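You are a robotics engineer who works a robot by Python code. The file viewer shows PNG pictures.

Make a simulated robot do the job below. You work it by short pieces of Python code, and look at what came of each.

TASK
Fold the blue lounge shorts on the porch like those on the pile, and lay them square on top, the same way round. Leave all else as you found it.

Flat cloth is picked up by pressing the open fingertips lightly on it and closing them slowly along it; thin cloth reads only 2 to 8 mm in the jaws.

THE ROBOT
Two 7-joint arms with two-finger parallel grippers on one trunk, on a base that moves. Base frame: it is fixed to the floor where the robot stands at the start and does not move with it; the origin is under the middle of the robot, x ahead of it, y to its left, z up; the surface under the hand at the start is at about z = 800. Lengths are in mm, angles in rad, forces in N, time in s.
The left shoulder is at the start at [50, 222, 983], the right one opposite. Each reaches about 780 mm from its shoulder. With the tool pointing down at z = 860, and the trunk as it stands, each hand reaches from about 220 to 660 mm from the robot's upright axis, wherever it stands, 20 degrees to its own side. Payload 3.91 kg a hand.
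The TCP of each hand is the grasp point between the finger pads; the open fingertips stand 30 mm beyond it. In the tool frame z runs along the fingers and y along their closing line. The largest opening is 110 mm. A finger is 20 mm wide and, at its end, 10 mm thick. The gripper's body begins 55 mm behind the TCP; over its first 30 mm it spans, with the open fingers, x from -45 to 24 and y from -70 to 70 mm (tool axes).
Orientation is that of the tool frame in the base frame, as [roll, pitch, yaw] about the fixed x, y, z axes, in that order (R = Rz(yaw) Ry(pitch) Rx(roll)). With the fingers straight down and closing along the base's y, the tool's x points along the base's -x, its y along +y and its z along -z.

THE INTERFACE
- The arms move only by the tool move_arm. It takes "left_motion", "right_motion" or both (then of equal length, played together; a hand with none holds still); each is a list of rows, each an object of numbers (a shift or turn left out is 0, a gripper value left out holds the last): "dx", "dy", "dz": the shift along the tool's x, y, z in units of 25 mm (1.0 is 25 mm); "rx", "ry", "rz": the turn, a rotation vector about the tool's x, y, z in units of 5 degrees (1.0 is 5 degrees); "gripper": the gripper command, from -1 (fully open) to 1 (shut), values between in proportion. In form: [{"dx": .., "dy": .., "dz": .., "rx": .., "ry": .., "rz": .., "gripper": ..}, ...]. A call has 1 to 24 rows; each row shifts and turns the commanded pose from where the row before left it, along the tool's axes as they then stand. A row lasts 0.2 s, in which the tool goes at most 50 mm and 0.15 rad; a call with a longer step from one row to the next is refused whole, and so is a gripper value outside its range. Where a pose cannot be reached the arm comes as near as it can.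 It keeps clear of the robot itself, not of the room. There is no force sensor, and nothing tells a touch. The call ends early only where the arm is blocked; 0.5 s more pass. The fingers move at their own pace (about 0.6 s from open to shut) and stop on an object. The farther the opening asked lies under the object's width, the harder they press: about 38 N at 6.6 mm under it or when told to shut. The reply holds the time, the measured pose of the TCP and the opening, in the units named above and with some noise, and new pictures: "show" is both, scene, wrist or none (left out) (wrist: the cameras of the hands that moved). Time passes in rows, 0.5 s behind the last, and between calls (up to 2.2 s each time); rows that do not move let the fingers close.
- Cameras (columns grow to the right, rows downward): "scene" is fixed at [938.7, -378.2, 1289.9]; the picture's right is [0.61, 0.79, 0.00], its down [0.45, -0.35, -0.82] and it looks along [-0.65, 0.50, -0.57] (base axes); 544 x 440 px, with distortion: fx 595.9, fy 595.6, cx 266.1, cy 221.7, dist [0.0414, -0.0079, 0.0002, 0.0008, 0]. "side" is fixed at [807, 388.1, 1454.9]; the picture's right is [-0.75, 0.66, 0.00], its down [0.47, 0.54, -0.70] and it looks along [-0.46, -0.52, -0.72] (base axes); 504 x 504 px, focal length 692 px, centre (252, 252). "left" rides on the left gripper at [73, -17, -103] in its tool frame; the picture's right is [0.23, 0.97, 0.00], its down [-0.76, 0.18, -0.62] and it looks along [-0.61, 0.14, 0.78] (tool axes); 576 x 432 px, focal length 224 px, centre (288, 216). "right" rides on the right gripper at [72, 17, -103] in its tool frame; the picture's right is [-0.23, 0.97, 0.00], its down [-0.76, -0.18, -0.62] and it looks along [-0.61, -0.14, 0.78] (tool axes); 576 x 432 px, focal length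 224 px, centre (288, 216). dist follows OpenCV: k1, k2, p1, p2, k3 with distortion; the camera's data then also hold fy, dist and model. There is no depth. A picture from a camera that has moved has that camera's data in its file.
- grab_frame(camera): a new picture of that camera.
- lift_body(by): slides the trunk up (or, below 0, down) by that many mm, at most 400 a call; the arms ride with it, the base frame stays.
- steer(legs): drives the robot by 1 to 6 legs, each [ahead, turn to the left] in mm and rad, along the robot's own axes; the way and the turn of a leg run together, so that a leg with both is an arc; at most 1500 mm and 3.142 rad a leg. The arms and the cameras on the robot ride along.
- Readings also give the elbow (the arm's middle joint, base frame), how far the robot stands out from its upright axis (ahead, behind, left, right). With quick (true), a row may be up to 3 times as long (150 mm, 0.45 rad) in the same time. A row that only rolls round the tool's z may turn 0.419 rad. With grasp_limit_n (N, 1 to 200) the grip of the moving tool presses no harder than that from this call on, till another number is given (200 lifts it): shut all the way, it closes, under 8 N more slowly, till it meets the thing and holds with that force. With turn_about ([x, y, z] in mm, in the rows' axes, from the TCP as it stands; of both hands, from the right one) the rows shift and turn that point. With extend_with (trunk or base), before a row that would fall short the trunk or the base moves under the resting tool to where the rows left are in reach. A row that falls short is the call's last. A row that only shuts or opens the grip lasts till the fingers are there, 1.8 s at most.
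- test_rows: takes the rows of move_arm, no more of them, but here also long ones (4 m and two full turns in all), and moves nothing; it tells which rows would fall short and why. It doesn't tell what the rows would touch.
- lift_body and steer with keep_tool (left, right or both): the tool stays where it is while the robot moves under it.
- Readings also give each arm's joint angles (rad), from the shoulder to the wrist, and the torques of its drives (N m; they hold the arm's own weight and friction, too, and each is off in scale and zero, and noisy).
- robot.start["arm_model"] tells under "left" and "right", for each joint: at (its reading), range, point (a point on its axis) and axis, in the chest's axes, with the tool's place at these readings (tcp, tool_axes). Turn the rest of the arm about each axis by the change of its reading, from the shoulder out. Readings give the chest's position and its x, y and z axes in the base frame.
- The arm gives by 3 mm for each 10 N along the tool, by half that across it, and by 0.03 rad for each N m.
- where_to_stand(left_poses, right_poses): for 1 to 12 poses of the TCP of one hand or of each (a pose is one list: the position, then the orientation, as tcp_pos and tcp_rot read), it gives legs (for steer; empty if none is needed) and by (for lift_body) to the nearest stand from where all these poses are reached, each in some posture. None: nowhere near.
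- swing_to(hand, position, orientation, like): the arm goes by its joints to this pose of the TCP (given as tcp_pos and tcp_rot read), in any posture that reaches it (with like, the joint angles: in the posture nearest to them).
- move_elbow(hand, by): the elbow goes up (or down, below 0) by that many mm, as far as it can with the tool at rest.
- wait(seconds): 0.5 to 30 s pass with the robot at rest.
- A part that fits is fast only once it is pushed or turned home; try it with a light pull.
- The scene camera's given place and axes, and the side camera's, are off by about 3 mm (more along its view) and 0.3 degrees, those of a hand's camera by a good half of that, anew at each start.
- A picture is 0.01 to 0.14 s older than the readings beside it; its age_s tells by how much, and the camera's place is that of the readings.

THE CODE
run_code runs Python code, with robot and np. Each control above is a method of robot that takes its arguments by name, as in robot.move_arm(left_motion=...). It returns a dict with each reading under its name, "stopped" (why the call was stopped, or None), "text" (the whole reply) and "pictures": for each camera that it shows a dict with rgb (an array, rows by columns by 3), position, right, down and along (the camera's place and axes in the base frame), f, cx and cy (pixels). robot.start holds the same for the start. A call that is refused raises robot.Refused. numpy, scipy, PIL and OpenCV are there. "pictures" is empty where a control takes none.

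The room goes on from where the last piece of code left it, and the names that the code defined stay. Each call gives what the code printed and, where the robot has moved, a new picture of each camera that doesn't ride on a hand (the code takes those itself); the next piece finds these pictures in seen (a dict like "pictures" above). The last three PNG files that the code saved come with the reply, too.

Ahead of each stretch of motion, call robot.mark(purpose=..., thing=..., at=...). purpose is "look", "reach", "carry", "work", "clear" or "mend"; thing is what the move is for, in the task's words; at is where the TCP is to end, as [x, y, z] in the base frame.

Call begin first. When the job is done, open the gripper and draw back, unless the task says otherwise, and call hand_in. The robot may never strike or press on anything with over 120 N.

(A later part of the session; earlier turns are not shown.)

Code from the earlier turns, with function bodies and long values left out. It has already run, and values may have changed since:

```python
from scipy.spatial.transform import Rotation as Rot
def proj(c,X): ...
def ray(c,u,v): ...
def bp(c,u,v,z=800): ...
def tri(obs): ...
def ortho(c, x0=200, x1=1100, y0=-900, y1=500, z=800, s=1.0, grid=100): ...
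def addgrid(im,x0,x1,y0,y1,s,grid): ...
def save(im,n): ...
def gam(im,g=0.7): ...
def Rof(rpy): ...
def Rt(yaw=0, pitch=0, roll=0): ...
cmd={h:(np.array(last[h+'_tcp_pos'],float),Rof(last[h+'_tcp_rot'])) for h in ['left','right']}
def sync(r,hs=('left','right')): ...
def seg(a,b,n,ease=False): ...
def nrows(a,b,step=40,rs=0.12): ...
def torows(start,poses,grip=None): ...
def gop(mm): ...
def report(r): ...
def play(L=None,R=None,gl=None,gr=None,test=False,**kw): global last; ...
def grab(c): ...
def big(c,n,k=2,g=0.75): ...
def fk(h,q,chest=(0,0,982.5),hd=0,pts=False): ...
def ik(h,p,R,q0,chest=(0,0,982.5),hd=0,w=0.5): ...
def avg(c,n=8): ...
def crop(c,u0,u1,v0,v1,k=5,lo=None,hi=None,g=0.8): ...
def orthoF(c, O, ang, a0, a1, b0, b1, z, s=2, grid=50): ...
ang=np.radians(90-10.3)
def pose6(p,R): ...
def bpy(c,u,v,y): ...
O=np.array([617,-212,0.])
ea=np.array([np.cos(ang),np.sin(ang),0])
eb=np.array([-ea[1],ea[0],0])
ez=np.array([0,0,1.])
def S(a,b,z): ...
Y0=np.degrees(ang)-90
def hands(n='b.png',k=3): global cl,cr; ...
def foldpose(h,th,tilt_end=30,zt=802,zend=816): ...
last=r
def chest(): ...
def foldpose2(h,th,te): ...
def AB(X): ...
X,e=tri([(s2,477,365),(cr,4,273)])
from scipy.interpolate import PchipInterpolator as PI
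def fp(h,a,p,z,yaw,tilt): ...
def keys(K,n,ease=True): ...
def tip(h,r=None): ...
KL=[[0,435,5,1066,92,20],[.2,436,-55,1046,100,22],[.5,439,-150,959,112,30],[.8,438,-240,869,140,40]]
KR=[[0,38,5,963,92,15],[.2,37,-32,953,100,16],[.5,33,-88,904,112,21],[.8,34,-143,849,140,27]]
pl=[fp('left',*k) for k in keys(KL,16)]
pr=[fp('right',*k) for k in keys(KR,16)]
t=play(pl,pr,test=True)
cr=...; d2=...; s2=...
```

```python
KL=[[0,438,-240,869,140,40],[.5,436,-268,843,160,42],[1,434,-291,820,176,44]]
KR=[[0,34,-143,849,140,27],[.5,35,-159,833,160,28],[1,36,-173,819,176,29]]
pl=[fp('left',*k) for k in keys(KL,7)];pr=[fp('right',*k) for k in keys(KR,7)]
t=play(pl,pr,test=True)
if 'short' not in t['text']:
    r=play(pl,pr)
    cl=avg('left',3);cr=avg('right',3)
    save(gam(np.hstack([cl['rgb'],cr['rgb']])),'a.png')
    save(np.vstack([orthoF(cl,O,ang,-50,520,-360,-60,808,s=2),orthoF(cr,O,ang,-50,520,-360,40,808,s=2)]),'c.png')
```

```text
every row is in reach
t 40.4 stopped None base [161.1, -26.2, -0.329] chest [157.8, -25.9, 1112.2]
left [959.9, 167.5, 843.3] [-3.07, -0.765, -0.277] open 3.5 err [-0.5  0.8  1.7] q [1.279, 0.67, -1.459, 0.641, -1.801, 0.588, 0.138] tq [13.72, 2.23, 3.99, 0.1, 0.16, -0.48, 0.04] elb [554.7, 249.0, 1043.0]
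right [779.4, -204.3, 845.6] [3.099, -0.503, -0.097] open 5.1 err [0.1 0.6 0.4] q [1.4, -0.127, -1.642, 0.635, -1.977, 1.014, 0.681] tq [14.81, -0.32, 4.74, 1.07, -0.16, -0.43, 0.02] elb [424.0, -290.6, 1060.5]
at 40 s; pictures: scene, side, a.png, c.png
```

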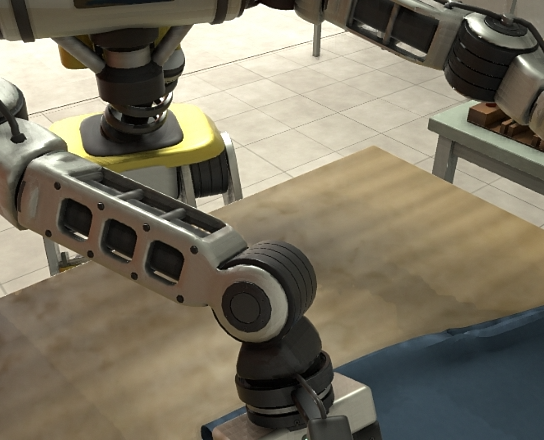

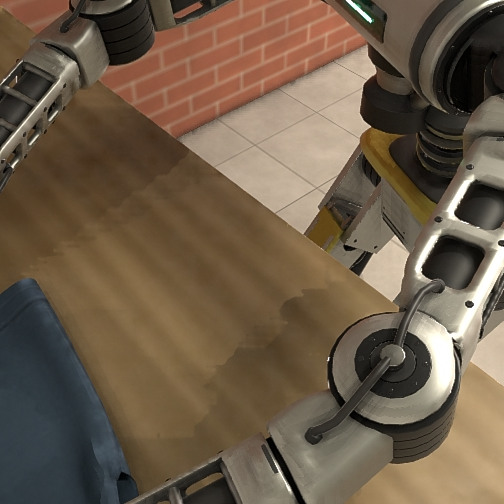

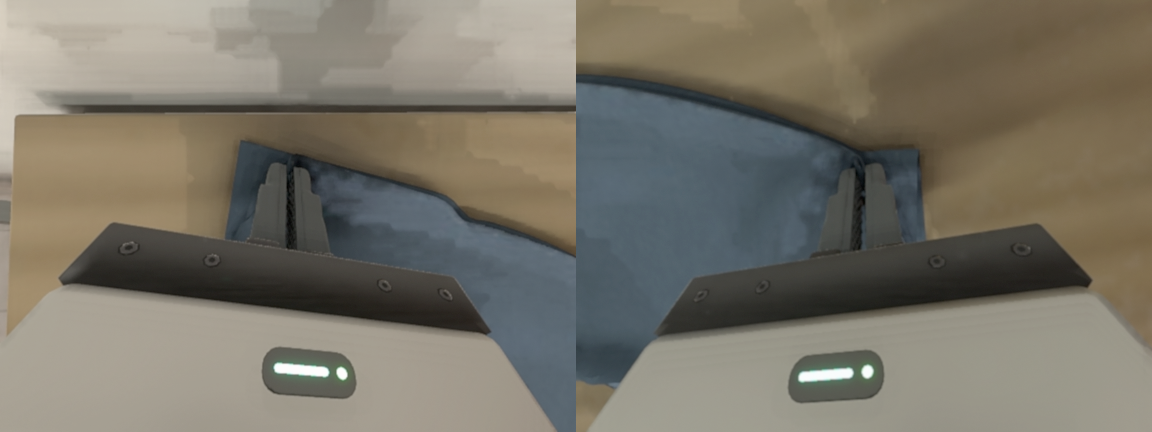

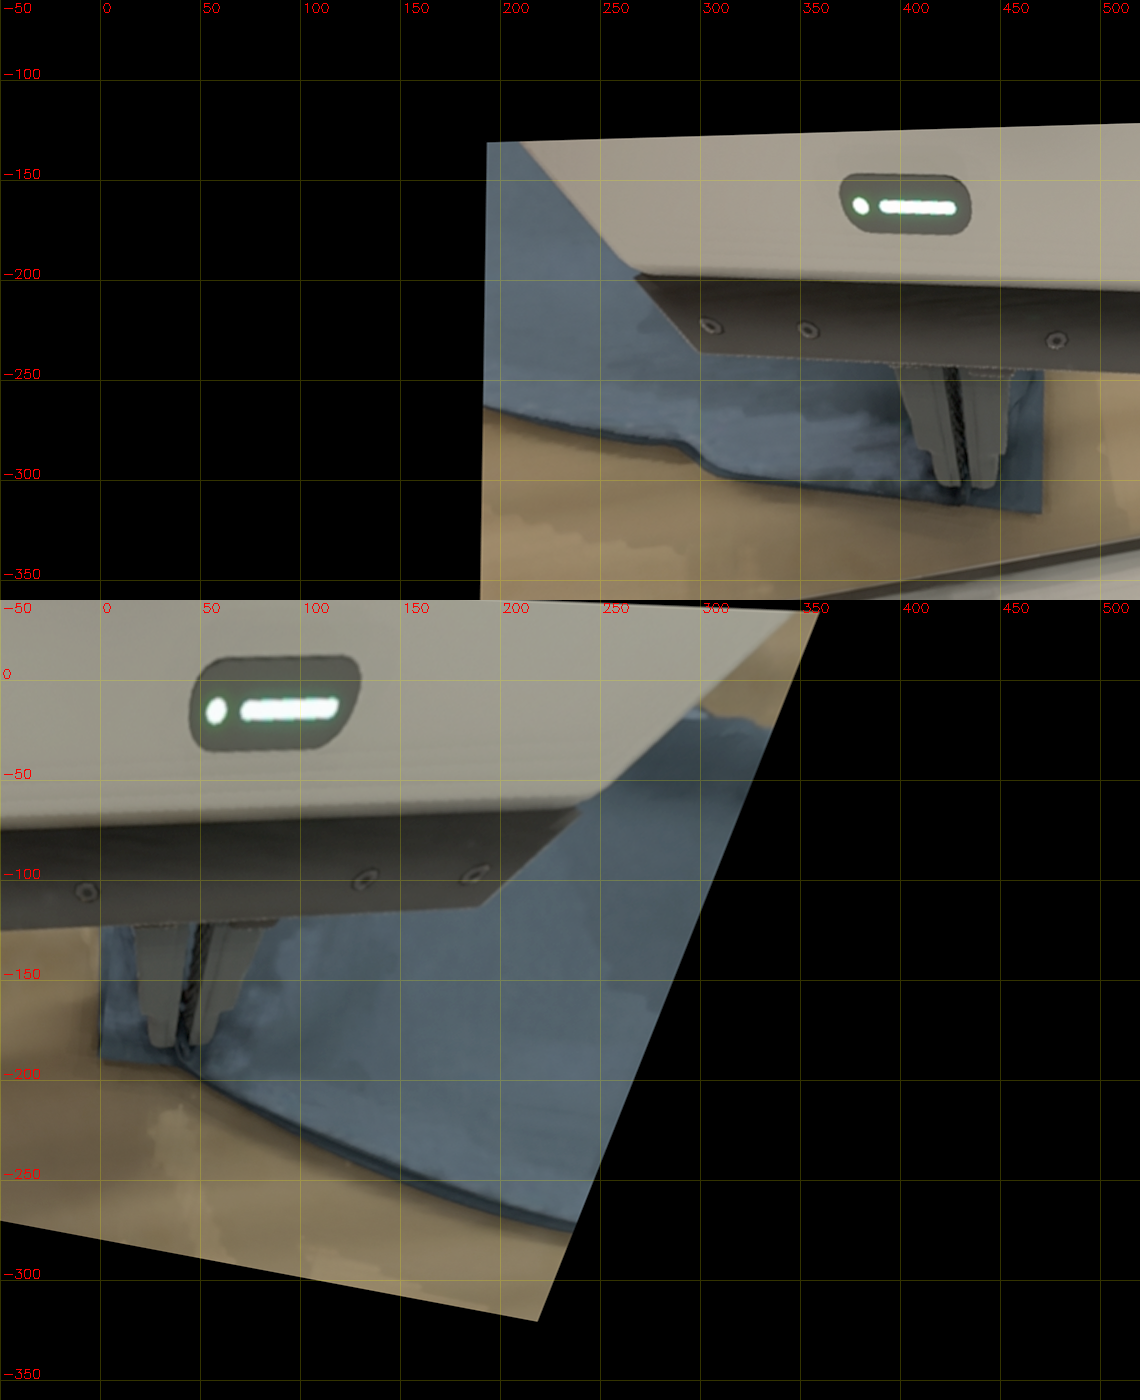

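```python
KL=[[0,434,-291,820,176,44],[.45,454,-291,824,176,44],[.6,456,-285,845,176,43],[1,440,-235,930,176,36]]
KR=[[0,36,-173,819,176,29],[.45,16,-173,823,176,29],[.6,14,-170,843,176,28],[1,14,-135,915,176,22]]
n=11
pl=[fp('left',*k) for k in keys(KL,n,False)];pr=[fp('right',*k) for k in keys(KR,n,False)]
g=[gop(o) for o in [14,26,38,50,62,62,62,62,62,62,62]]
t=play(pl,pr,test=True)
if 'short' not in t['text']:
    robot.mark(purpose='clear',thing='corners of the blue shorts',at=list(pl[-1][0]))
    r=play(pl,pr,g,g)
    cl=avg('left',3);cr=avg('right',3)
    save(gam(np.hstack([cl['rgb'],cr['rgb']])),'a.png')
    save(np.vstack([orthoF(cl,O,ang,-50,520,-360,-60,808,s=2),orthoF(cr,O,ang,-50,520,-360,40,808,s=2)]),'c.png')
```

```text
every row is in reach
t 43.1 stopped None base [161.1, -26.2, -0.329] chest [158.3, -26.0, 1112.1]
left [909.9, 183.0, 956.0] [-3.089, -0.625, -0.262] open 62.3 err [0.4 1.  1.7] q [1.508, 0.92, -1.463, 1.073, -1.843, 1.009, 0.291] tq [12.63, 0.63, 6.02, 0.4, 0.1, -0.42, -0.01] elb [536.9, 316.2, 1103.5]
right [741.0, -218.1, 942.8] [3.116, -0.383, -0.101] open 62.1 err [-0.3  2.3 -0. ] q [1.58, 0.052, -1.557, 0.949, -1.838, 1.307, 0.71] tq [15.56, 0.98, 6.42, 0.84, -0.06, -0.19, 0.04] elb [416.9, -343.5, 1115.3]
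at 43 s; pictures: scene, side, a.png, c.png
```

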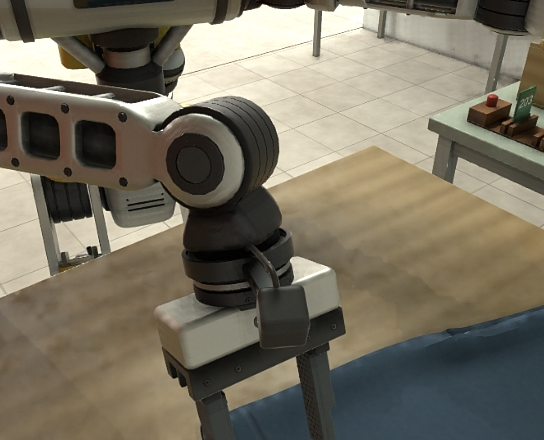

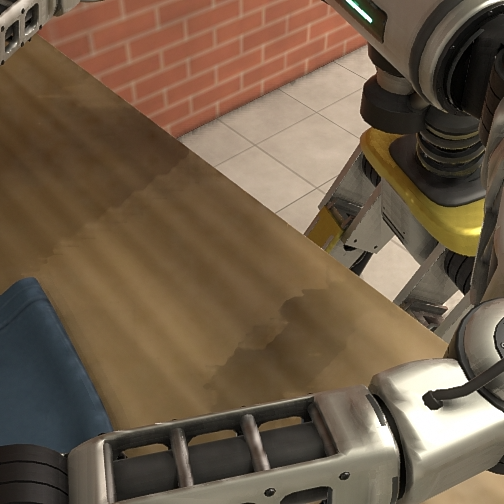

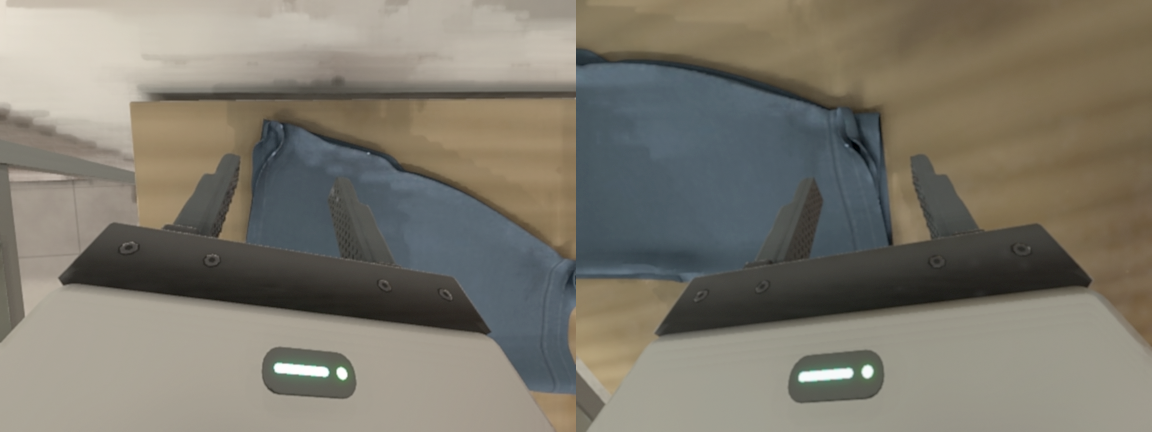

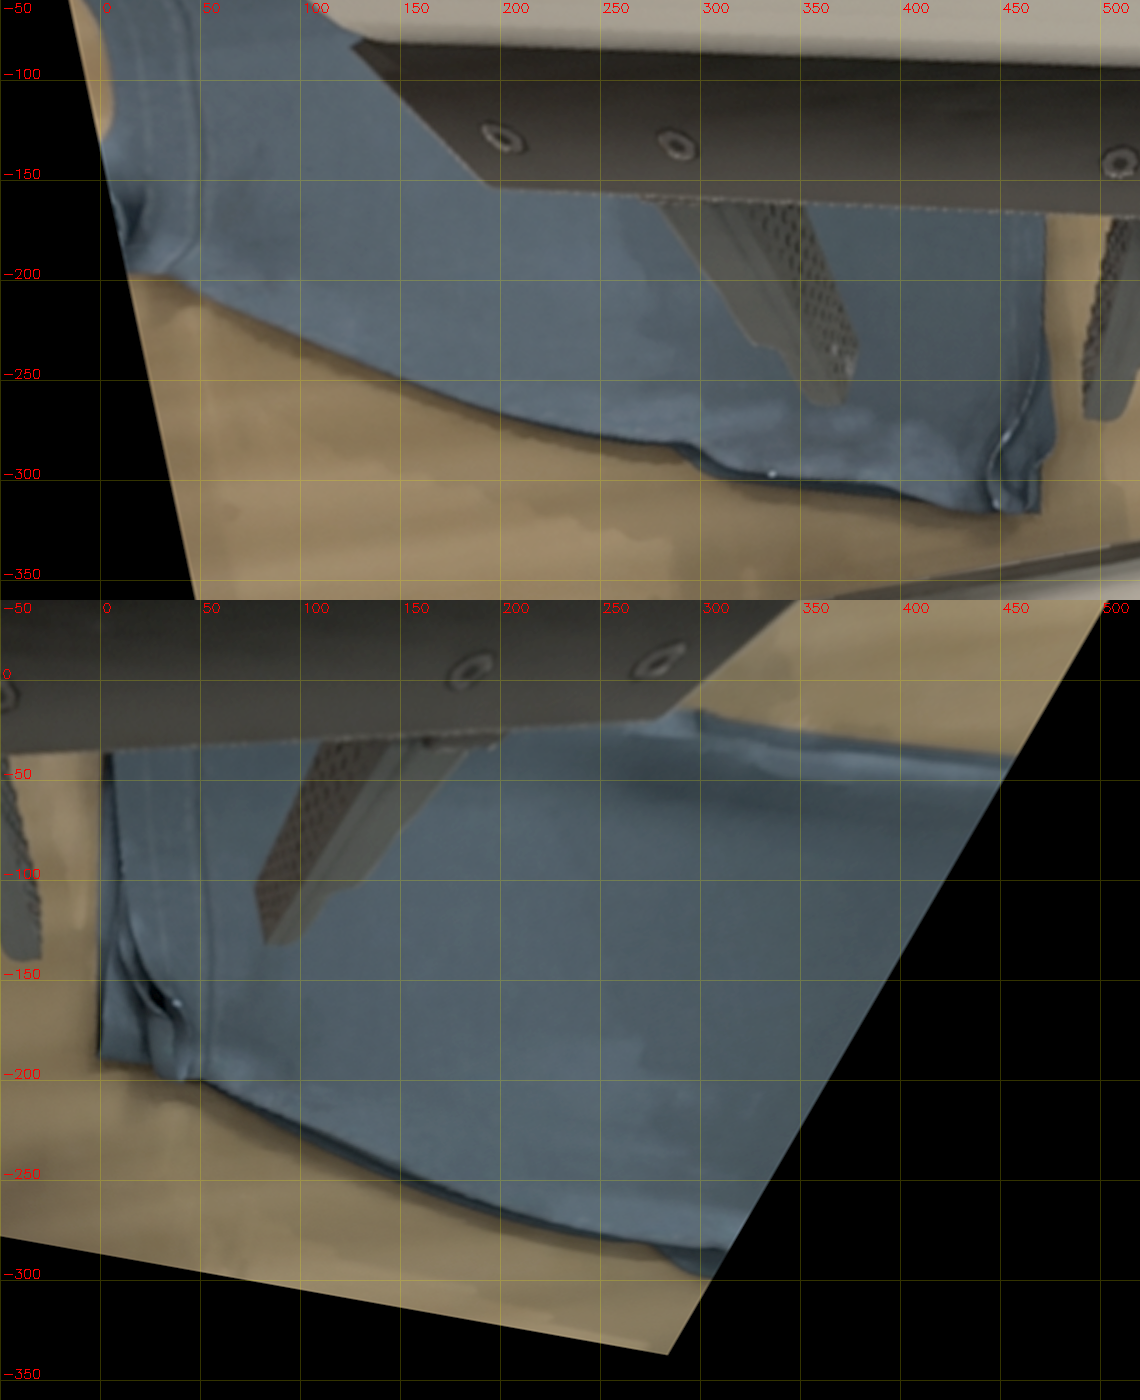

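```python
cl=avg('left',10);cr=avg('right',10)
save(np.hstack([crop(cl,230,330,100,200,7,15,140,0.9),crop(cr,235,335,90,190,7,15,140,0.9)]),'a.png')
save(crop(cl,490,576,220,400,6,15,140,0.9),'b.png')
cl43,cr43=cl,cr
```

```text
at 43 s; pictures: a.png, b.png
```

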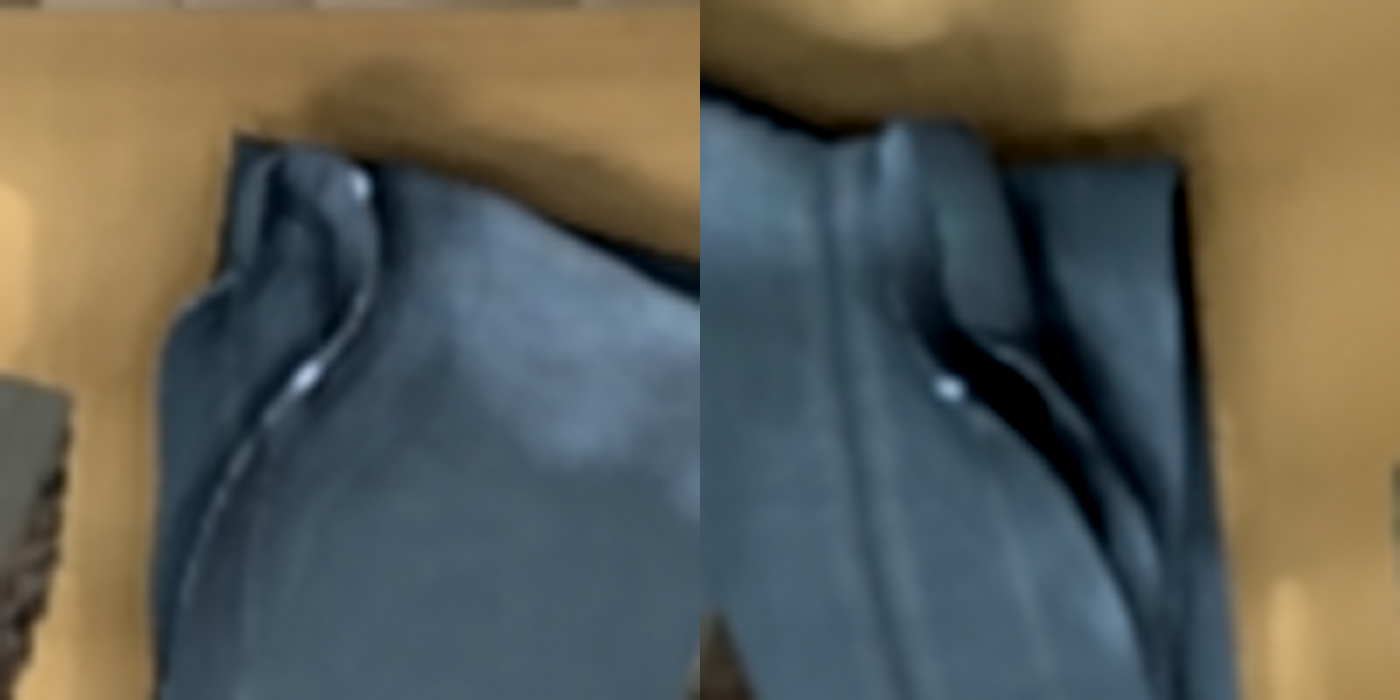

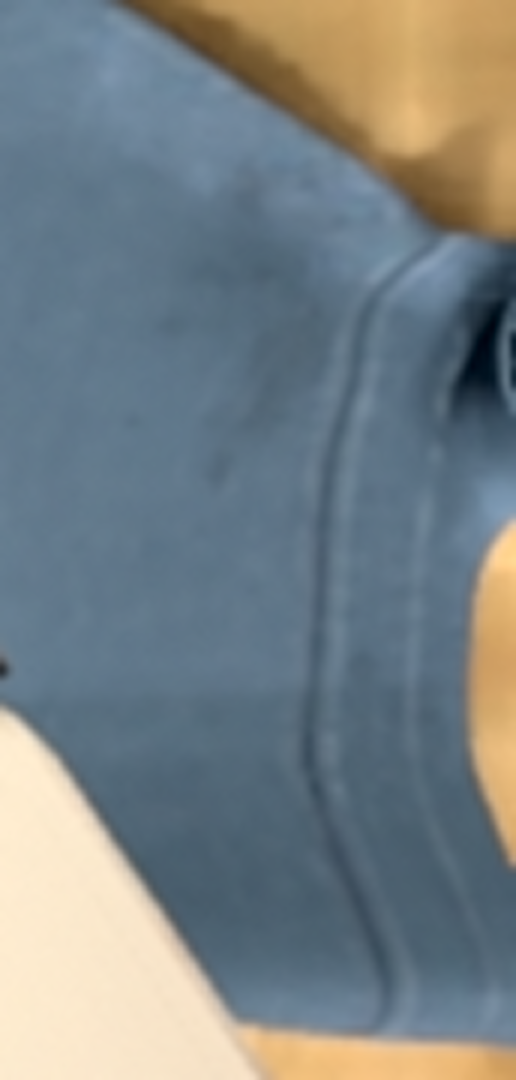

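```python
KL=[[0,440,-235,930,176,36],[.28,412,-288,840,178,48],[.40,420,-296,817,180,51],[.62,455,-297,816.5,180,52],[.82,488,-297,816.5,180,53],[1,492,-270,875,180,48]]
KR=[[0,14,-135,915,176,22],[.28,68,-170,835,178,27],[.40,62,-177,814,180,29],[.62,25,-177,813.5,180,30],[.82,-12,-177,813.5,180,30],[1,-15,-150,875,180,26]]
n=22
pl=[fp('left',*k) for k in keys(KL,n,False)];pr=[fp('right',*k) for k in keys(KR,n,False)]
g=[gop(o) for o in [45,30,15,2]]+[None]*(n-4)
t=play(pl,pr,test=True)
if 'short' not in t['text']:
    robot.mark(purpose='work',thing='smooth the puckered corners of the blue shorts',at=list(pl[-5][0]))
    r=play(pl,pr,g,g)
    cl=avg('left',4);cr=avg('right',4)
    save(gam(np.hstack([cl['rgb'],cr['rgb']])),'a.png')
    save(np.hstack([orthoF(cl,O,ang,340,520,-340,-180,808,s=3.5),orthoF(cr,O,ang,-40,140,-230,-70,808,s=3.5)]),'c.png')
```

```text
every row is in reach
t 48.0 stopped None base [161.1, -26.2, -0.329] chest [160.3, -25.8, 1113.4]
left [948.8, 228.4, 896.0] [-3.138, -0.837, -0.182] open 0.0 err [0.1 0.6 0.9] q [1.323, 0.915, -1.44, 0.885, -1.799, 0.595, 0.202] tq [11.7, 2.24, 5.67, 0.15, 0.18, -0.66, -0.01] elb [529.1, 316.9, 1067.9]
right [749.1, -250.0, 901.7] [3.141, -0.456, -0.182] open 0.0 err [ 0.1  1.2 -0.3] q [1.511, 0.122, -1.614, 0.988, -1.913, 1.162, 0.798] tq [15.65, 0.25, 6.81, 0.58, -0.01, -0.2, -0.05] elb [410.0, -364.7, 1094.0]
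at 48 s; pictures: scene, side, a.png, c.png
```

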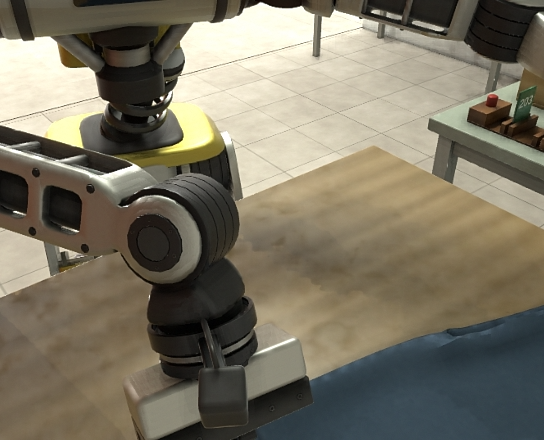

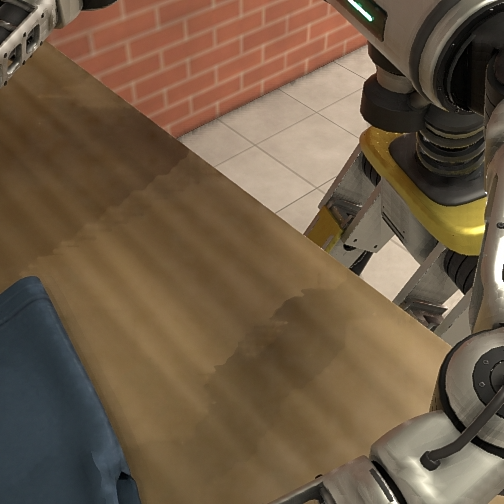

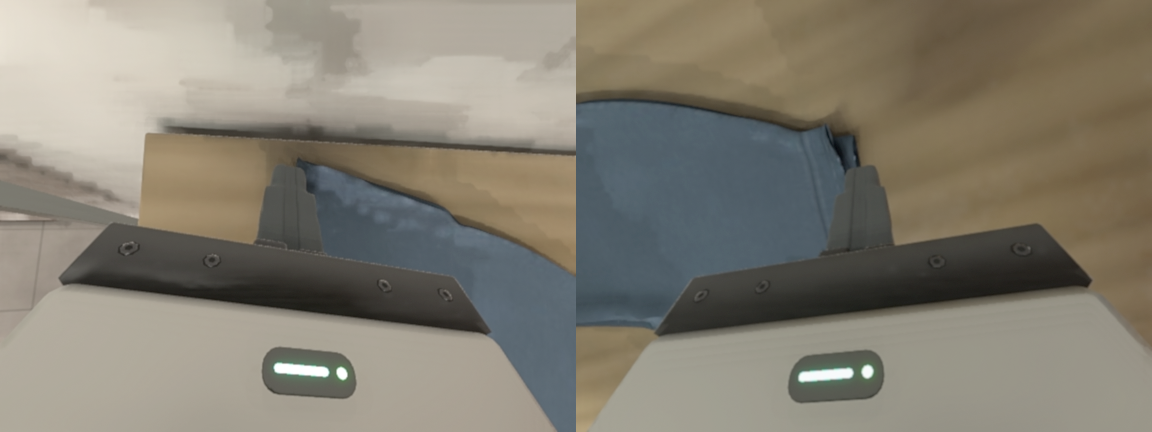

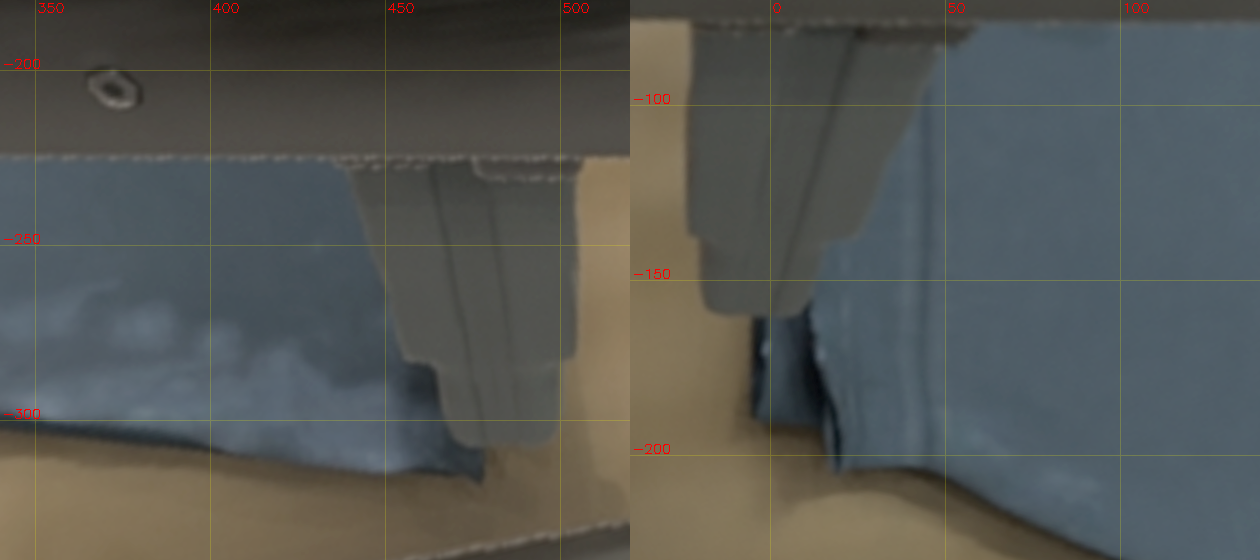

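```python
cr=avg('right',8);save(crop(cr,215,315,100,200,7,15,140,0.9),'a.png')
def axes(phi):
    p=np.radians(phi);A=np.array([np.cos(p),np.sin(p),0]);return A,np.array([-A[1],A[0],0])
def ori(phi,far,ta=0,tb=0):
    A,B=axes(phi)
    return Rot.from_rotvec(np.radians(-ta*B-tb*A)).as_matrix()@Rt(phi-90+(180 if far else 0))
def tp(t,R): return np.array(t,float)-30*R[:,2],R
print(ori(80,0,10,0)[:,2],ori(80,0,0,10)[:,2])
PH0=np.degrees(ang)
def two(M,phi,z,tal,tbl,tar,tbr,w=143,dzl=0):
    A,B=axes(phi);M=np.array([M[0],M[1],z])
    return tp(M-B*w/2+ez*dzl,ori(phi,1,tal,tbl)),tp(M+B*w/2,ori(phi,0,tar,tbr))
M0=S(36,-93.5,0)[:2]
def drag(s,dl=46):
    return M0-s*np.array([np.cos(np.radians(dl)),np.sin(np.radians(dl))]),dl+(PH0-dl)*np.exp(-s/270)
Md,phd=drag(320);Ad=axes(phd)[0][:2];print(Md,phd)
st=[two(S(12,-93.5,0),PH0,802,5,0,5,10),two(M0,PH0,802,5,0,5,10),two(*drag(160),860,-8,5,-5,10),two(Md,phd,870,-16,10,-14,12),two(Md+100*Ad,phd,960,-10,12,-10,14),two(Md+212*Ad,phd,1020,0,12,0,16),two(Md+330*Ad,phd,935,5,5,12,16),two(Md+450*Ad,phd,822,5,0,22,18)]
for hd_ in [-34,-38,-42]:
    print(hd_)
    ch=np.array([159,-25,1113]);q={'left':np.array(last['left_joint angles']),'right':np.array([1.55,.4,-1.7,1.2,-1.7,1.2,-2.2])}
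    for s_ in st:
        out=[];pts={}
        for h,T in zip(['left','right'],s_):
            q[h],e=ik(h,*T,q[h],ch,np.radians(hd_));pts[h]=fk(h,q[h],ch,np.radians(hd_),True)[2]
            out.append(f"{np.round(q[h],2)} e{e:.0f}")
        a,b,c=pts['left'][3],pts['left'][5],pts['right'][5]
        t=np.clip((c-a)@(b-a)/((b-a)@(b-a)),0,1)
        print(out,'gap',round(np.linalg.norm(a+t*(b-a)-c)))
```

```text
[ 0.03015369  0.17101007 -0.98480775] [ 0.17101007 -0.03015369 -0.98480775]
[ 493.13945224 -423.48688186] 56.30173834313128
-34
['[ 1.41 -0.04 -1.53  0.14 -1.71  1.45  0.6 ] e10', '[ 1.43 -0.13 -1.71  1.   -1.68  1.2  -2.39] e0'] gap 94
['[ 1.41 -0.   -1.53  0.14 -1.71  1.46  0.56] e0', '[ 1.43 -0.2  -1.72  0.96 -1.68  1.21 -2.37] e0'] gap 88
['[ 1.46  0.09 -1.46  0.82 -1.7   1.4   0.88] e0', '[ 1.63  0.19 -1.76  1.59 -1.71  1.42 -1.87] e0'] gap 125
['[ 1.46 -0.28 -1.44  0.58 -1.71  1.24  0.85] e0', '[ 1.72  0.55 -1.86  1.96 -1.78  1.54 -1.73] e0'] gap 112
['[ 1.61  0.05 -1.42  1.02 -1.69  1.46  0.97] e0', '[ 1.84  0.3  -1.68  1.81 -1.58  1.64 -1.66] e0'] gap 119
['[ 1.74  0.25 -1.43  1.15 -1.66  1.68  0.89] e0', '[ 1.9   0.05 -1.54  1.56 -1.52  1.6  -1.64] e0'] gap 120
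['[ 1.62  0.48 -1.51  1.21 -1.68  1.65  0.72] e0', '[ 1.71 -0.19 -1.62  1.35 -1.7   1.31 -1.57] e0'] gap 133
['[ 1.43  0.64 -1.57  1.04 -1.71  1.48  0.42] e0', '[ 1.25 -0.37 -1.57  1.09 -2.18  1.08 -1.61] e32'] gap 172
-38
['[ 1.4   0.15 -1.51  0.37 -1.73  1.48  0.71] e0', '[ 1.42 -0.25 -1.71  0.88 -1.66  1.21 -2.47] e0'] gap 110
['[ 1.39  0.3  -1.51  0.59 -1.73  1.49  0.79] e0', '[ 1.41 -0.32 -1.71  0.83 -1.67  1.21 -2.45] e0'] gap 120
['[ 1.44  0.23 -1.44  0.97 -1.72  1.42  0.95] e0', '[ 1.62  0.1  -1.75  1.51 -1.71  1.42 -1.92] e0'] gap 132
['[ 1.44 -0.13 -1.43  0.77 -1.76  1.26  0.96] e0', '[ 1.71  0.46 -1.85  1.89 -1.78  1.53 -1.77] e0'] gap 122
['[ 1.6   0.17 -1.4   1.14 -1.71  1.49  1.04] e0', '[ 1.83  0.21 -1.67  1.74 -1.59  1.63 -1.71] e0'] gap 125
['[ 1.73  0.37 -1.4   1.25 -1.67  1.71  0.94] e0', '[ 1.89 -0.03 -1.53  1.49 -1.53  1.6  -1.7 ] e0'] gap 126
['[ 1.6   0.6  -1.48  1.31 -1.7   1.68  0.76] e0', '[ 1.7  -0.28 -1.61  1.27 -1.69  1.3  -1.63] e0'] gap 139
['[ 1.41  0.77 -1.54  1.15 -1.72  1.49  0.47] e0', '[ 1.23 -0.37 -1.57  1.14 -2.2   1.06 -1.63] e51'] gap 200
-42
['[ 1.4   0.36 -1.56  0.65 -1.68  1.48  0.85] e0', '[ 1.38 -0.37 -1.66  0.74 -1.7   1.24 -2.56] e0'] gap 128
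['[ 1.4   0.47 -1.56  0.78 -1.69  1.48  0.88] e0', '[ 1.33 -0.37 -1.57  0.81 -1.83  1.27 -2.5 ] e10'] gap 144
['[ 1.46  0.36 -1.49  1.09 -1.69  1.4   1.02] e0', '[ 1.48  0.02 -1.59  1.43 -1.85  1.55 -2.01] e0'] gap 138
['[ 1.45  0.01 -1.47  0.92 -1.73  1.25  1.05] e0', '[ 1.54  0.4  -1.64  1.82 -1.89  1.67 -1.86] e0'] gap 129
['[ 1.62  0.29 -1.44  1.25 -1.68  1.47  1.1 ] e0', '[ 1.67  0.13 -1.49  1.67 -1.74  1.78 -1.78] e0'] gap 129
['[ 1.75  0.49 -1.45  1.35 -1.64  1.7   1.  ] e0', '[ 1.75 -0.13 -1.37  1.41 -1.7   1.73 -1.76] e0'] gap 130
['[ 1.63  0.73 -1.53  1.4  -1.67  1.66  0.81] e0', '[ 1.57 -0.37 -1.47  1.19 -1.85  1.41 -1.72] e0'] gap 144
['[ 1.43  0.9  -1.59  1.24 -1.69  1.46  0.5 ] e0', '[ 1.2  -0.37 -1.57  1.19 -2.22  1.04 -1.66] e70'] gap 227
at 48 s; pictures: a.png
```

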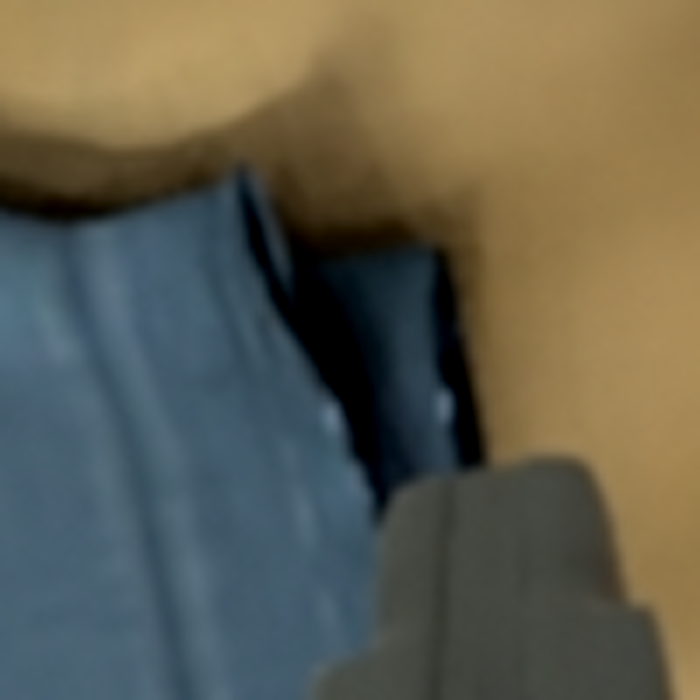

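```python
def rotz(T,deg,c):
    Z=Rot.from_euler('z',deg,degrees=True).as_matrix();c=np.array([c[0],c[1],0])
    return Z@(T[0]-c)+c,Z@T[1]
bx,by_,bh=last['robot x, y, heading']
turn=-40-np.degrees(bh)
HL=rotz(tp([805,-105,900],ori(PH0,1,3,5)),-turn,(bx,by_))
HR=tp(S(8,-22,868),ori(PH0,0,5,12))
n=20
pl=seg(cmd['left'],HL,n,True)
t0=tip('right')
ts=np.arange(1,n+1)/n;ts=0.75*ts+0.25*(0.5-0.5*np.cos(np.pi*ts))
A_,B_=axes(PH0)
pr=[]
for t in ts:
    R=Rot.from_rotvec(np.radians(-5*t*B_-(26+(12-26)*min(1,1.5*t))*A_)).as_matrix()@Rt(PH0-90-180+180*t)
    pr.append(tp(t0+(S(8,-22,868)-t0)*t+ez*20*np.sin(np.pi*t),R))
print(max(Rot.from_matrix(a[1].T@b[1]).magnitude() for a,b in zip(pr,pr[1:])))
```

```text
0.17940356506818184
at 48 s; pictures: none, as the robot has not moved
```

```python
n=24
pl=seg(cmd['left'],HL,n,True)
ts=np.arange(1,n+1)/n;ts=0.85*ts+0.15*(0.5-0.5*np.cos(np.pi*ts))
pr=[]
for t in ts:
    R=Rot.from_rotvec(np.radians(-5*t*B_-(26+(12-26)*min(1,1.5*t))*A_)).as_matrix()@Rt(PH0-90-180+180*t)
    pr.append(tp(t0+(S(8,-22,868)-t0)*t+ez*20*np.sin(np.pi*t),R))
print(max(Rot.from_matrix(a[1].T@b[1]).magnitude() for a,b in zip([cmd['right']]+pr,pr)))
t=play(pl,pr,test=True)
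if 'short' not in t['text']:
    robot.mark(purpose='reach',thing='waistband of the blue shorts',at=list(S(10,-22,832)))
    g=[gop(o) for o in np.linspace(8,54,10)]+[None]*14
    r=play(pl,pr,g,g)
    cl=avg('left',3);cr=avg('right',3);cl50=cl;cr50=cr
    r=robot.steer(legs=[[0,float(np.radians(turn))]],keep_tool='right');last=r;sync(r);report(r)
    cl=avg('left',3);cr=avg('right',3)
    save(gam(np.vstack([np.hstack([cl50['rgb'],cr50['rgb']]),np.hstack([cl['rgb'],cr['rgb']])])),'a.png')
    save(np.hstack([orthoF(cl,O,ang,-50,150,-230,40,808,s=3),orthoF(cr,O,ang,-50,150,-230,40,808,s=3)]),'c.png')
```

```text
0.14214867231840028
every row is in reach
t 53.2 stopped None base [161.1, -26.2, -0.329] chest [160.3, -25.8, 1113.2]
left [788.8, 129.8, 929.3] [-3.089, -0.086, 0.192] open 54.3 err [ 1.  -0.8 -0.5] q [1.562, 0.838, -1.539, 1.244, -1.684, 1.583, 0.925] tq [11.67, -0.23, 5.79, -0.26, 0.07, 0.0, -0.02] elb [546.7, 293.3, 1110.0]
right [633.5, -208.3, 895.3] [3.055, 0.211, 2.952] open 54.0 err [ 0.   1.2 -1.9] q [1.597, 0.311, -1.71, 1.478, -1.67, 1.26, -2.1] tq [13.48, 1.02, 7.83, 0.49, 0.09, -0.09, 0.04] elb [386.4, -413.4, 1117.7]
t 56.3 stopped stopped in leg 1: the robot was blocked (the scanner: something stands in the base's way); the commanded pose is now the measured one base [157.8, -24.4, -0.395] chest [160.2, -25.7, 1113.2]
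left [797.1, 90.0, 928.3] [-3.084, -0.088, 0.117] open 54.3 err [0. 0. 0.] q [1.562, 0.84, -1.538, 1.248, -1.691, 1.585, 0.92] tq [12.3, 0.18, 5.98, 0.17, 0.04, -0.01, 0.02] elb [563.0, 271.8, 1112.2]
right [633.5, -208.7, 895.4] [3.054, 0.208, 2.949] open 54.0 err [0. 0. 0.] q [1.59, 0.218, -1.7, 1.398, -1.66, 1.264, -2.143] tq [13.66, 0.66, 7.67, 0.36, 0.08, -0.18, 0.03] elb [373.9, -406.4, 1116.0]
at 56 s; pictures: scene, side, a.png, c.png
```

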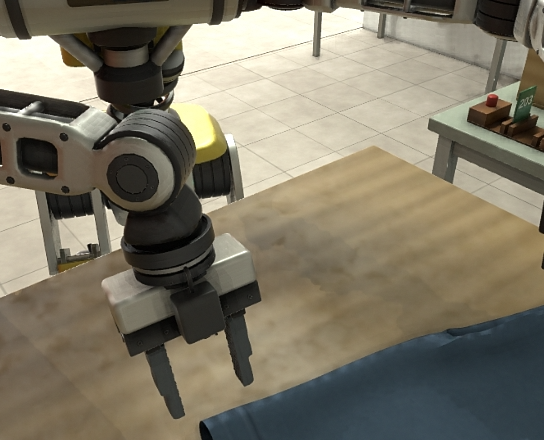

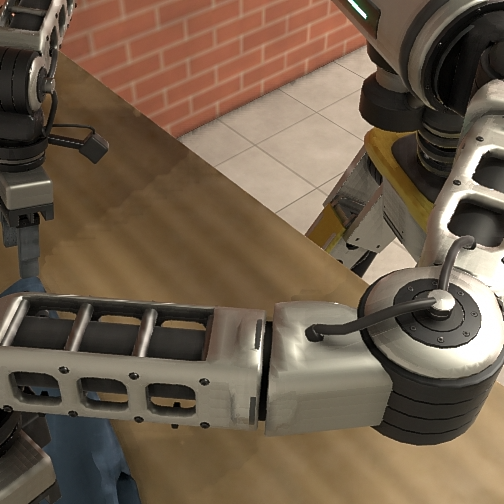

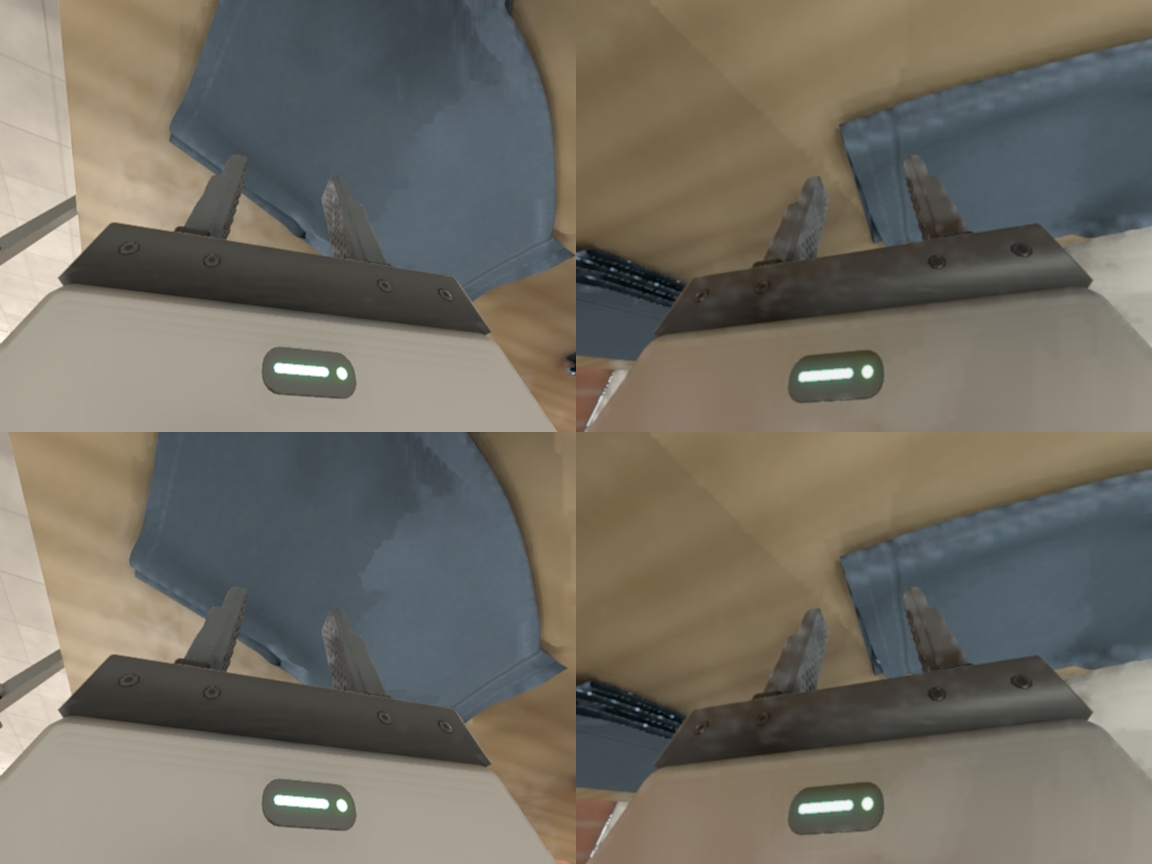

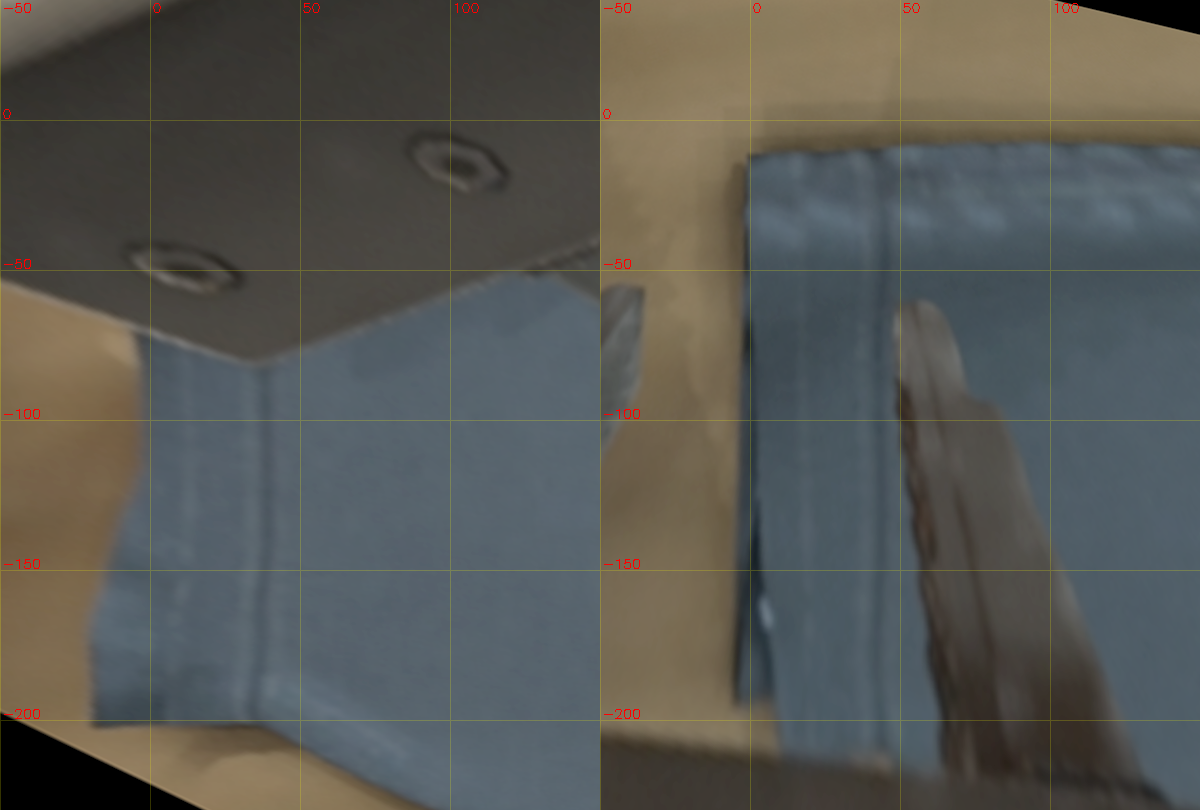

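```python
s2=avg('scene',3);d2=avg('side',3)
save(np.hstack([crop(s2,20,260,80,300,3,0,255),crop(d2,280,504,100,320,3,0,255)]),'a.png')
L_,R_=two(S(12,-93.5,0),PH0,802,5,0,5,10)
print(robot.where_to_stand(left_poses=[pose6(*L_)],right_poses=[pose6(*R_)])['text'])
print(robot.where_to_stand(left_poses=[pose6(*L_)])['text'])
for x in [780,820,860,900]:
    print(x,robot.where_to_stand(left_poses=[pose6([x,-200,832],Rt(180))])['text'])
for x in [780,820,860,900]:
    print(x,robot.where_to_stand(left_poses=[pose6([x,-200,1050],Rt(180))])['text'])
```

```text
legs: [[0.0, -0.785], [106.1, 0.0], [0.0, 0.785]]
by: -200.0
legs: [[0.0, -0.983], [270.4, 0.0], [0.0, 0.983]]
by: -200.0
780 legs: [[0.0, -0.785], [106.1, 0.0], [0.0, 0.524]]
by: -200.0
820 legs: [[0.0, -0.785], [106.1, 0.0], [0.0, 0.262]]
by: -200.0
860 legs: [[0.0, -0.983], [270.4, 0.0], [0.0, 0.459]]
by: -200.0
900 legs: [[0.0, -0.785], [106.1, 0.0], [0.0, -0.262]]
by: -200.0
780 legs: [[0.0, -1.571], [150.0, 0.0], [0.0, 0.524]]
by: 0.0
820 legs: [[0.0, -1.571], [150.0, 0.0], [0.0, 0.524]]
by: 100.0
860 legs: [[0.0, -1.571], [150.0, 0.0], [0.0, 0.524]]
by: 100.0
900 legs: None
by: None
at 56 s; pictures: scene, side, a.png
```

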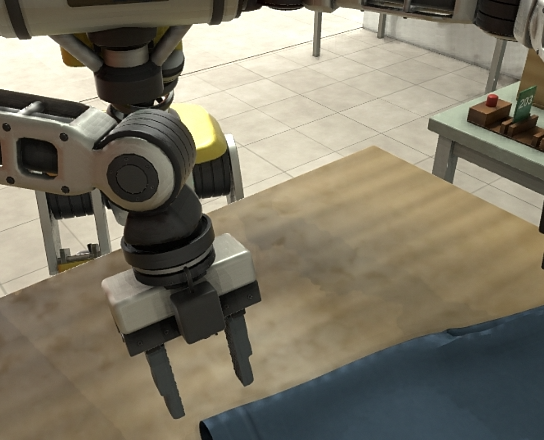

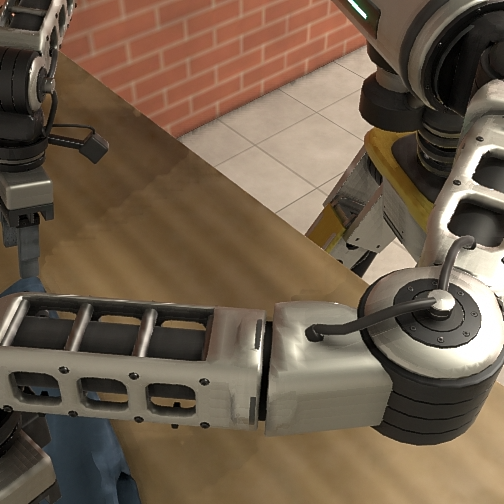

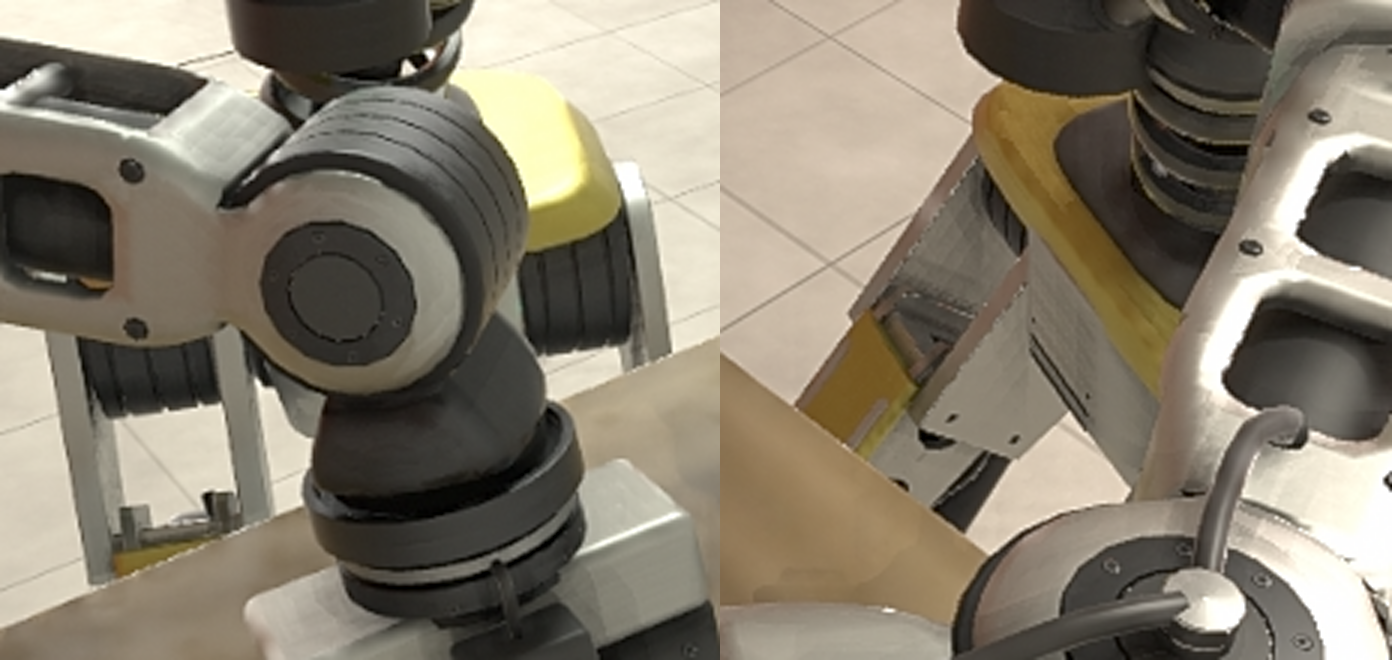

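```python
Md,phd=drag(300,48);Ad=axes(phd)[0][:2];print(Md,phd)
st=[(-39,two(S(12,-94,0),PH0,802,5,0,5,10)),(-39,two(M0,PH0,802,5,0,5,10)),(-39,two(*drag(150,48),860,-8,5,-5,10)),(-39,two(Md,phd,870,-14,10,-12,12)),(-39,two(Md+100*Ad,phd,960,-10,18,-8,18)),(-39,two(Md+200*Ad,phd,1020,-4,24,0,24)),(-20,two(Md+200*Ad,phd,1020,-4,24,0,24)),(-20,two(Md+330*Ad,phd,935,0,12,5,16)),(-20,two(Md+450*Ad,phd,822,0,3,10,14))]
def chk(st,zc,base=(159,-25),q=None):
    ch=np.array([*base,zc]);q=q or {'left':np.array(last['left_joint angles']),'right':np.array(last['right_joint angles'])}
    for hd_,s_ in st:
        out=[];pts={}
        for h,T in zip(['left','right'],s_):
            for k in range(2): q[h],e=ik(h,*T,q[h],ch,np.radians(hd_))
            pts[h]=fk(h,q[h],ch,np.radians(hd_),True)[2]
            out.append(f"{np.round(q[h],2)} e{e:.0f}")
        a,b,c=pts['left'][3],pts['left'][5],pts['right'][5]
        t=np.clip((c-a)@(b-a)/((b-a)@(b-a)),0,1)
        print(hd_,out,'gap',round(np.linalg.norm(a+t*(b-a)-c)))
for zc in [1000,960]:
    print(zc);chk(st,zc)
```

```text
[ 514.69094888 -416.24159339] 58.43541771351061
1000
-39 ['[ 1.6   0.27 -1.53  0.58 -1.66  1.68  0.8 ] e0', '[ 1.63 -0.25 -1.6   0.92 -1.54  1.38 -2.47] e0'] gap 122
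-39 ['[ 1.59  0.39 -1.53  0.73 -1.65  1.69  0.84] e0', '[ 1.63 -0.32 -1.6   0.87 -1.54  1.38 -2.45] e0'] gap 127
-39 ['[ 1.65  0.25 -1.42  0.94 -1.6   1.59  0.96] e0', '[ 1.81  0.05 -1.62  1.42 -1.52  1.57 -2.05] e0'] gap 134
-39 ['[ 1.67 -0.1  -1.41  0.72 -1.63  1.44  0.96] e0', '[ 1.89  0.42 -1.68  1.78 -1.55  1.66 -1.94] e0'] gap 122
-39 ['[ 1.81  0.22 -1.38  1.14 -1.64  1.58  1.05] e0', '[ 2.03  0.16 -1.54  1.59 -1.46  1.71 -1.86] e0'] gap 127
-39 ['[ 1.93  0.44 -1.38  1.31 -1.66  1.71  0.99] e0', '[ 2.12 -0.07 -1.44  1.35 -1.46  1.66 -1.83] e0'] gap 131
-20 ['[ 1.94 -0.1  -1.36  0.78 -1.65  1.59  0.7 ] e0', '[ 2.14  0.31 -1.49  1.66 -1.43  1.76 -1.6 ] e0'] gap 108
-20 ['[ 1.8   0.13 -1.42  0.83 -1.63  1.67  0.5 ] e0', '[ 1.95 -0.04 -1.55  1.31 -1.48  1.58 -1.59] e0'] gap 92
-20 ['[ 1.62  0.23 -1.48  0.62 -1.64  1.62  0.18] e0', '[ 1.65 -0.37 -1.57  0.89 -1.72  1.38 -1.66] e9'] gap 69
960
-39 ['[ 1.67  0.25 -1.52  0.53 -1.65  1.75  0.77] e0', '[ 1.7  -0.26 -1.55  0.89 -1.5   1.45 -2.48] e0'] gap 119
-39 ['[ 1.66  0.37 -1.52  0.7  -1.64  1.76  0.82] e0', '[ 1.7  -0.33 -1.55  0.85 -1.5   1.45 -2.46] e0'] gap 126
-39 ['[ 1.72  0.22 -1.4   0.88 -1.57  1.65  0.93] e0', '[ 1.87  0.04 -1.57  1.37 -1.47  1.64 -2.08] e0'] gap 132
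-39 ['[ 1.74 -0.14 -1.38  0.63 -1.59  1.51  0.92] e0', '[ 1.94  0.42 -1.62  1.74 -1.49  1.73 -1.98] e0'] gap 119
-39 ['[ 1.89  0.18 -1.36  1.03 -1.61  1.64  1.  ] e0', '[ 2.09  0.14 -1.5   1.5  -1.41  1.78 -1.92] e0'] gap 126
-39 ['[ 2.    0.39 -1.36  1.18 -1.64  1.76  0.92] e0', '[ 2.19 -0.1  -1.41  1.22 -1.41  1.72 -1.91] e0'] gap 130
-20 ['[ 2.03 -0.19 -1.34  0.56 -1.62  1.64  0.59] e0', '[ 2.2   0.28 -1.46  1.54 -1.38  1.82 -1.67] e0'] gap 102
-20 ['[ 1.87  0.07 -1.41  0.7  -1.61  1.73  0.44] e0', '[ 2.02 -0.06 -1.52  1.22 -1.43  1.64 -1.64] e0'] gap 88
-20 ['[ 1.69  0.2  -1.46  0.55 -1.63  1.68  0.15] e0', '[ 1.76 -0.37 -1.57  0.88 -1.62  1.41 -1.68] e11'] gap 68
at 56 s; pictures: none, as the robot has not moved
```

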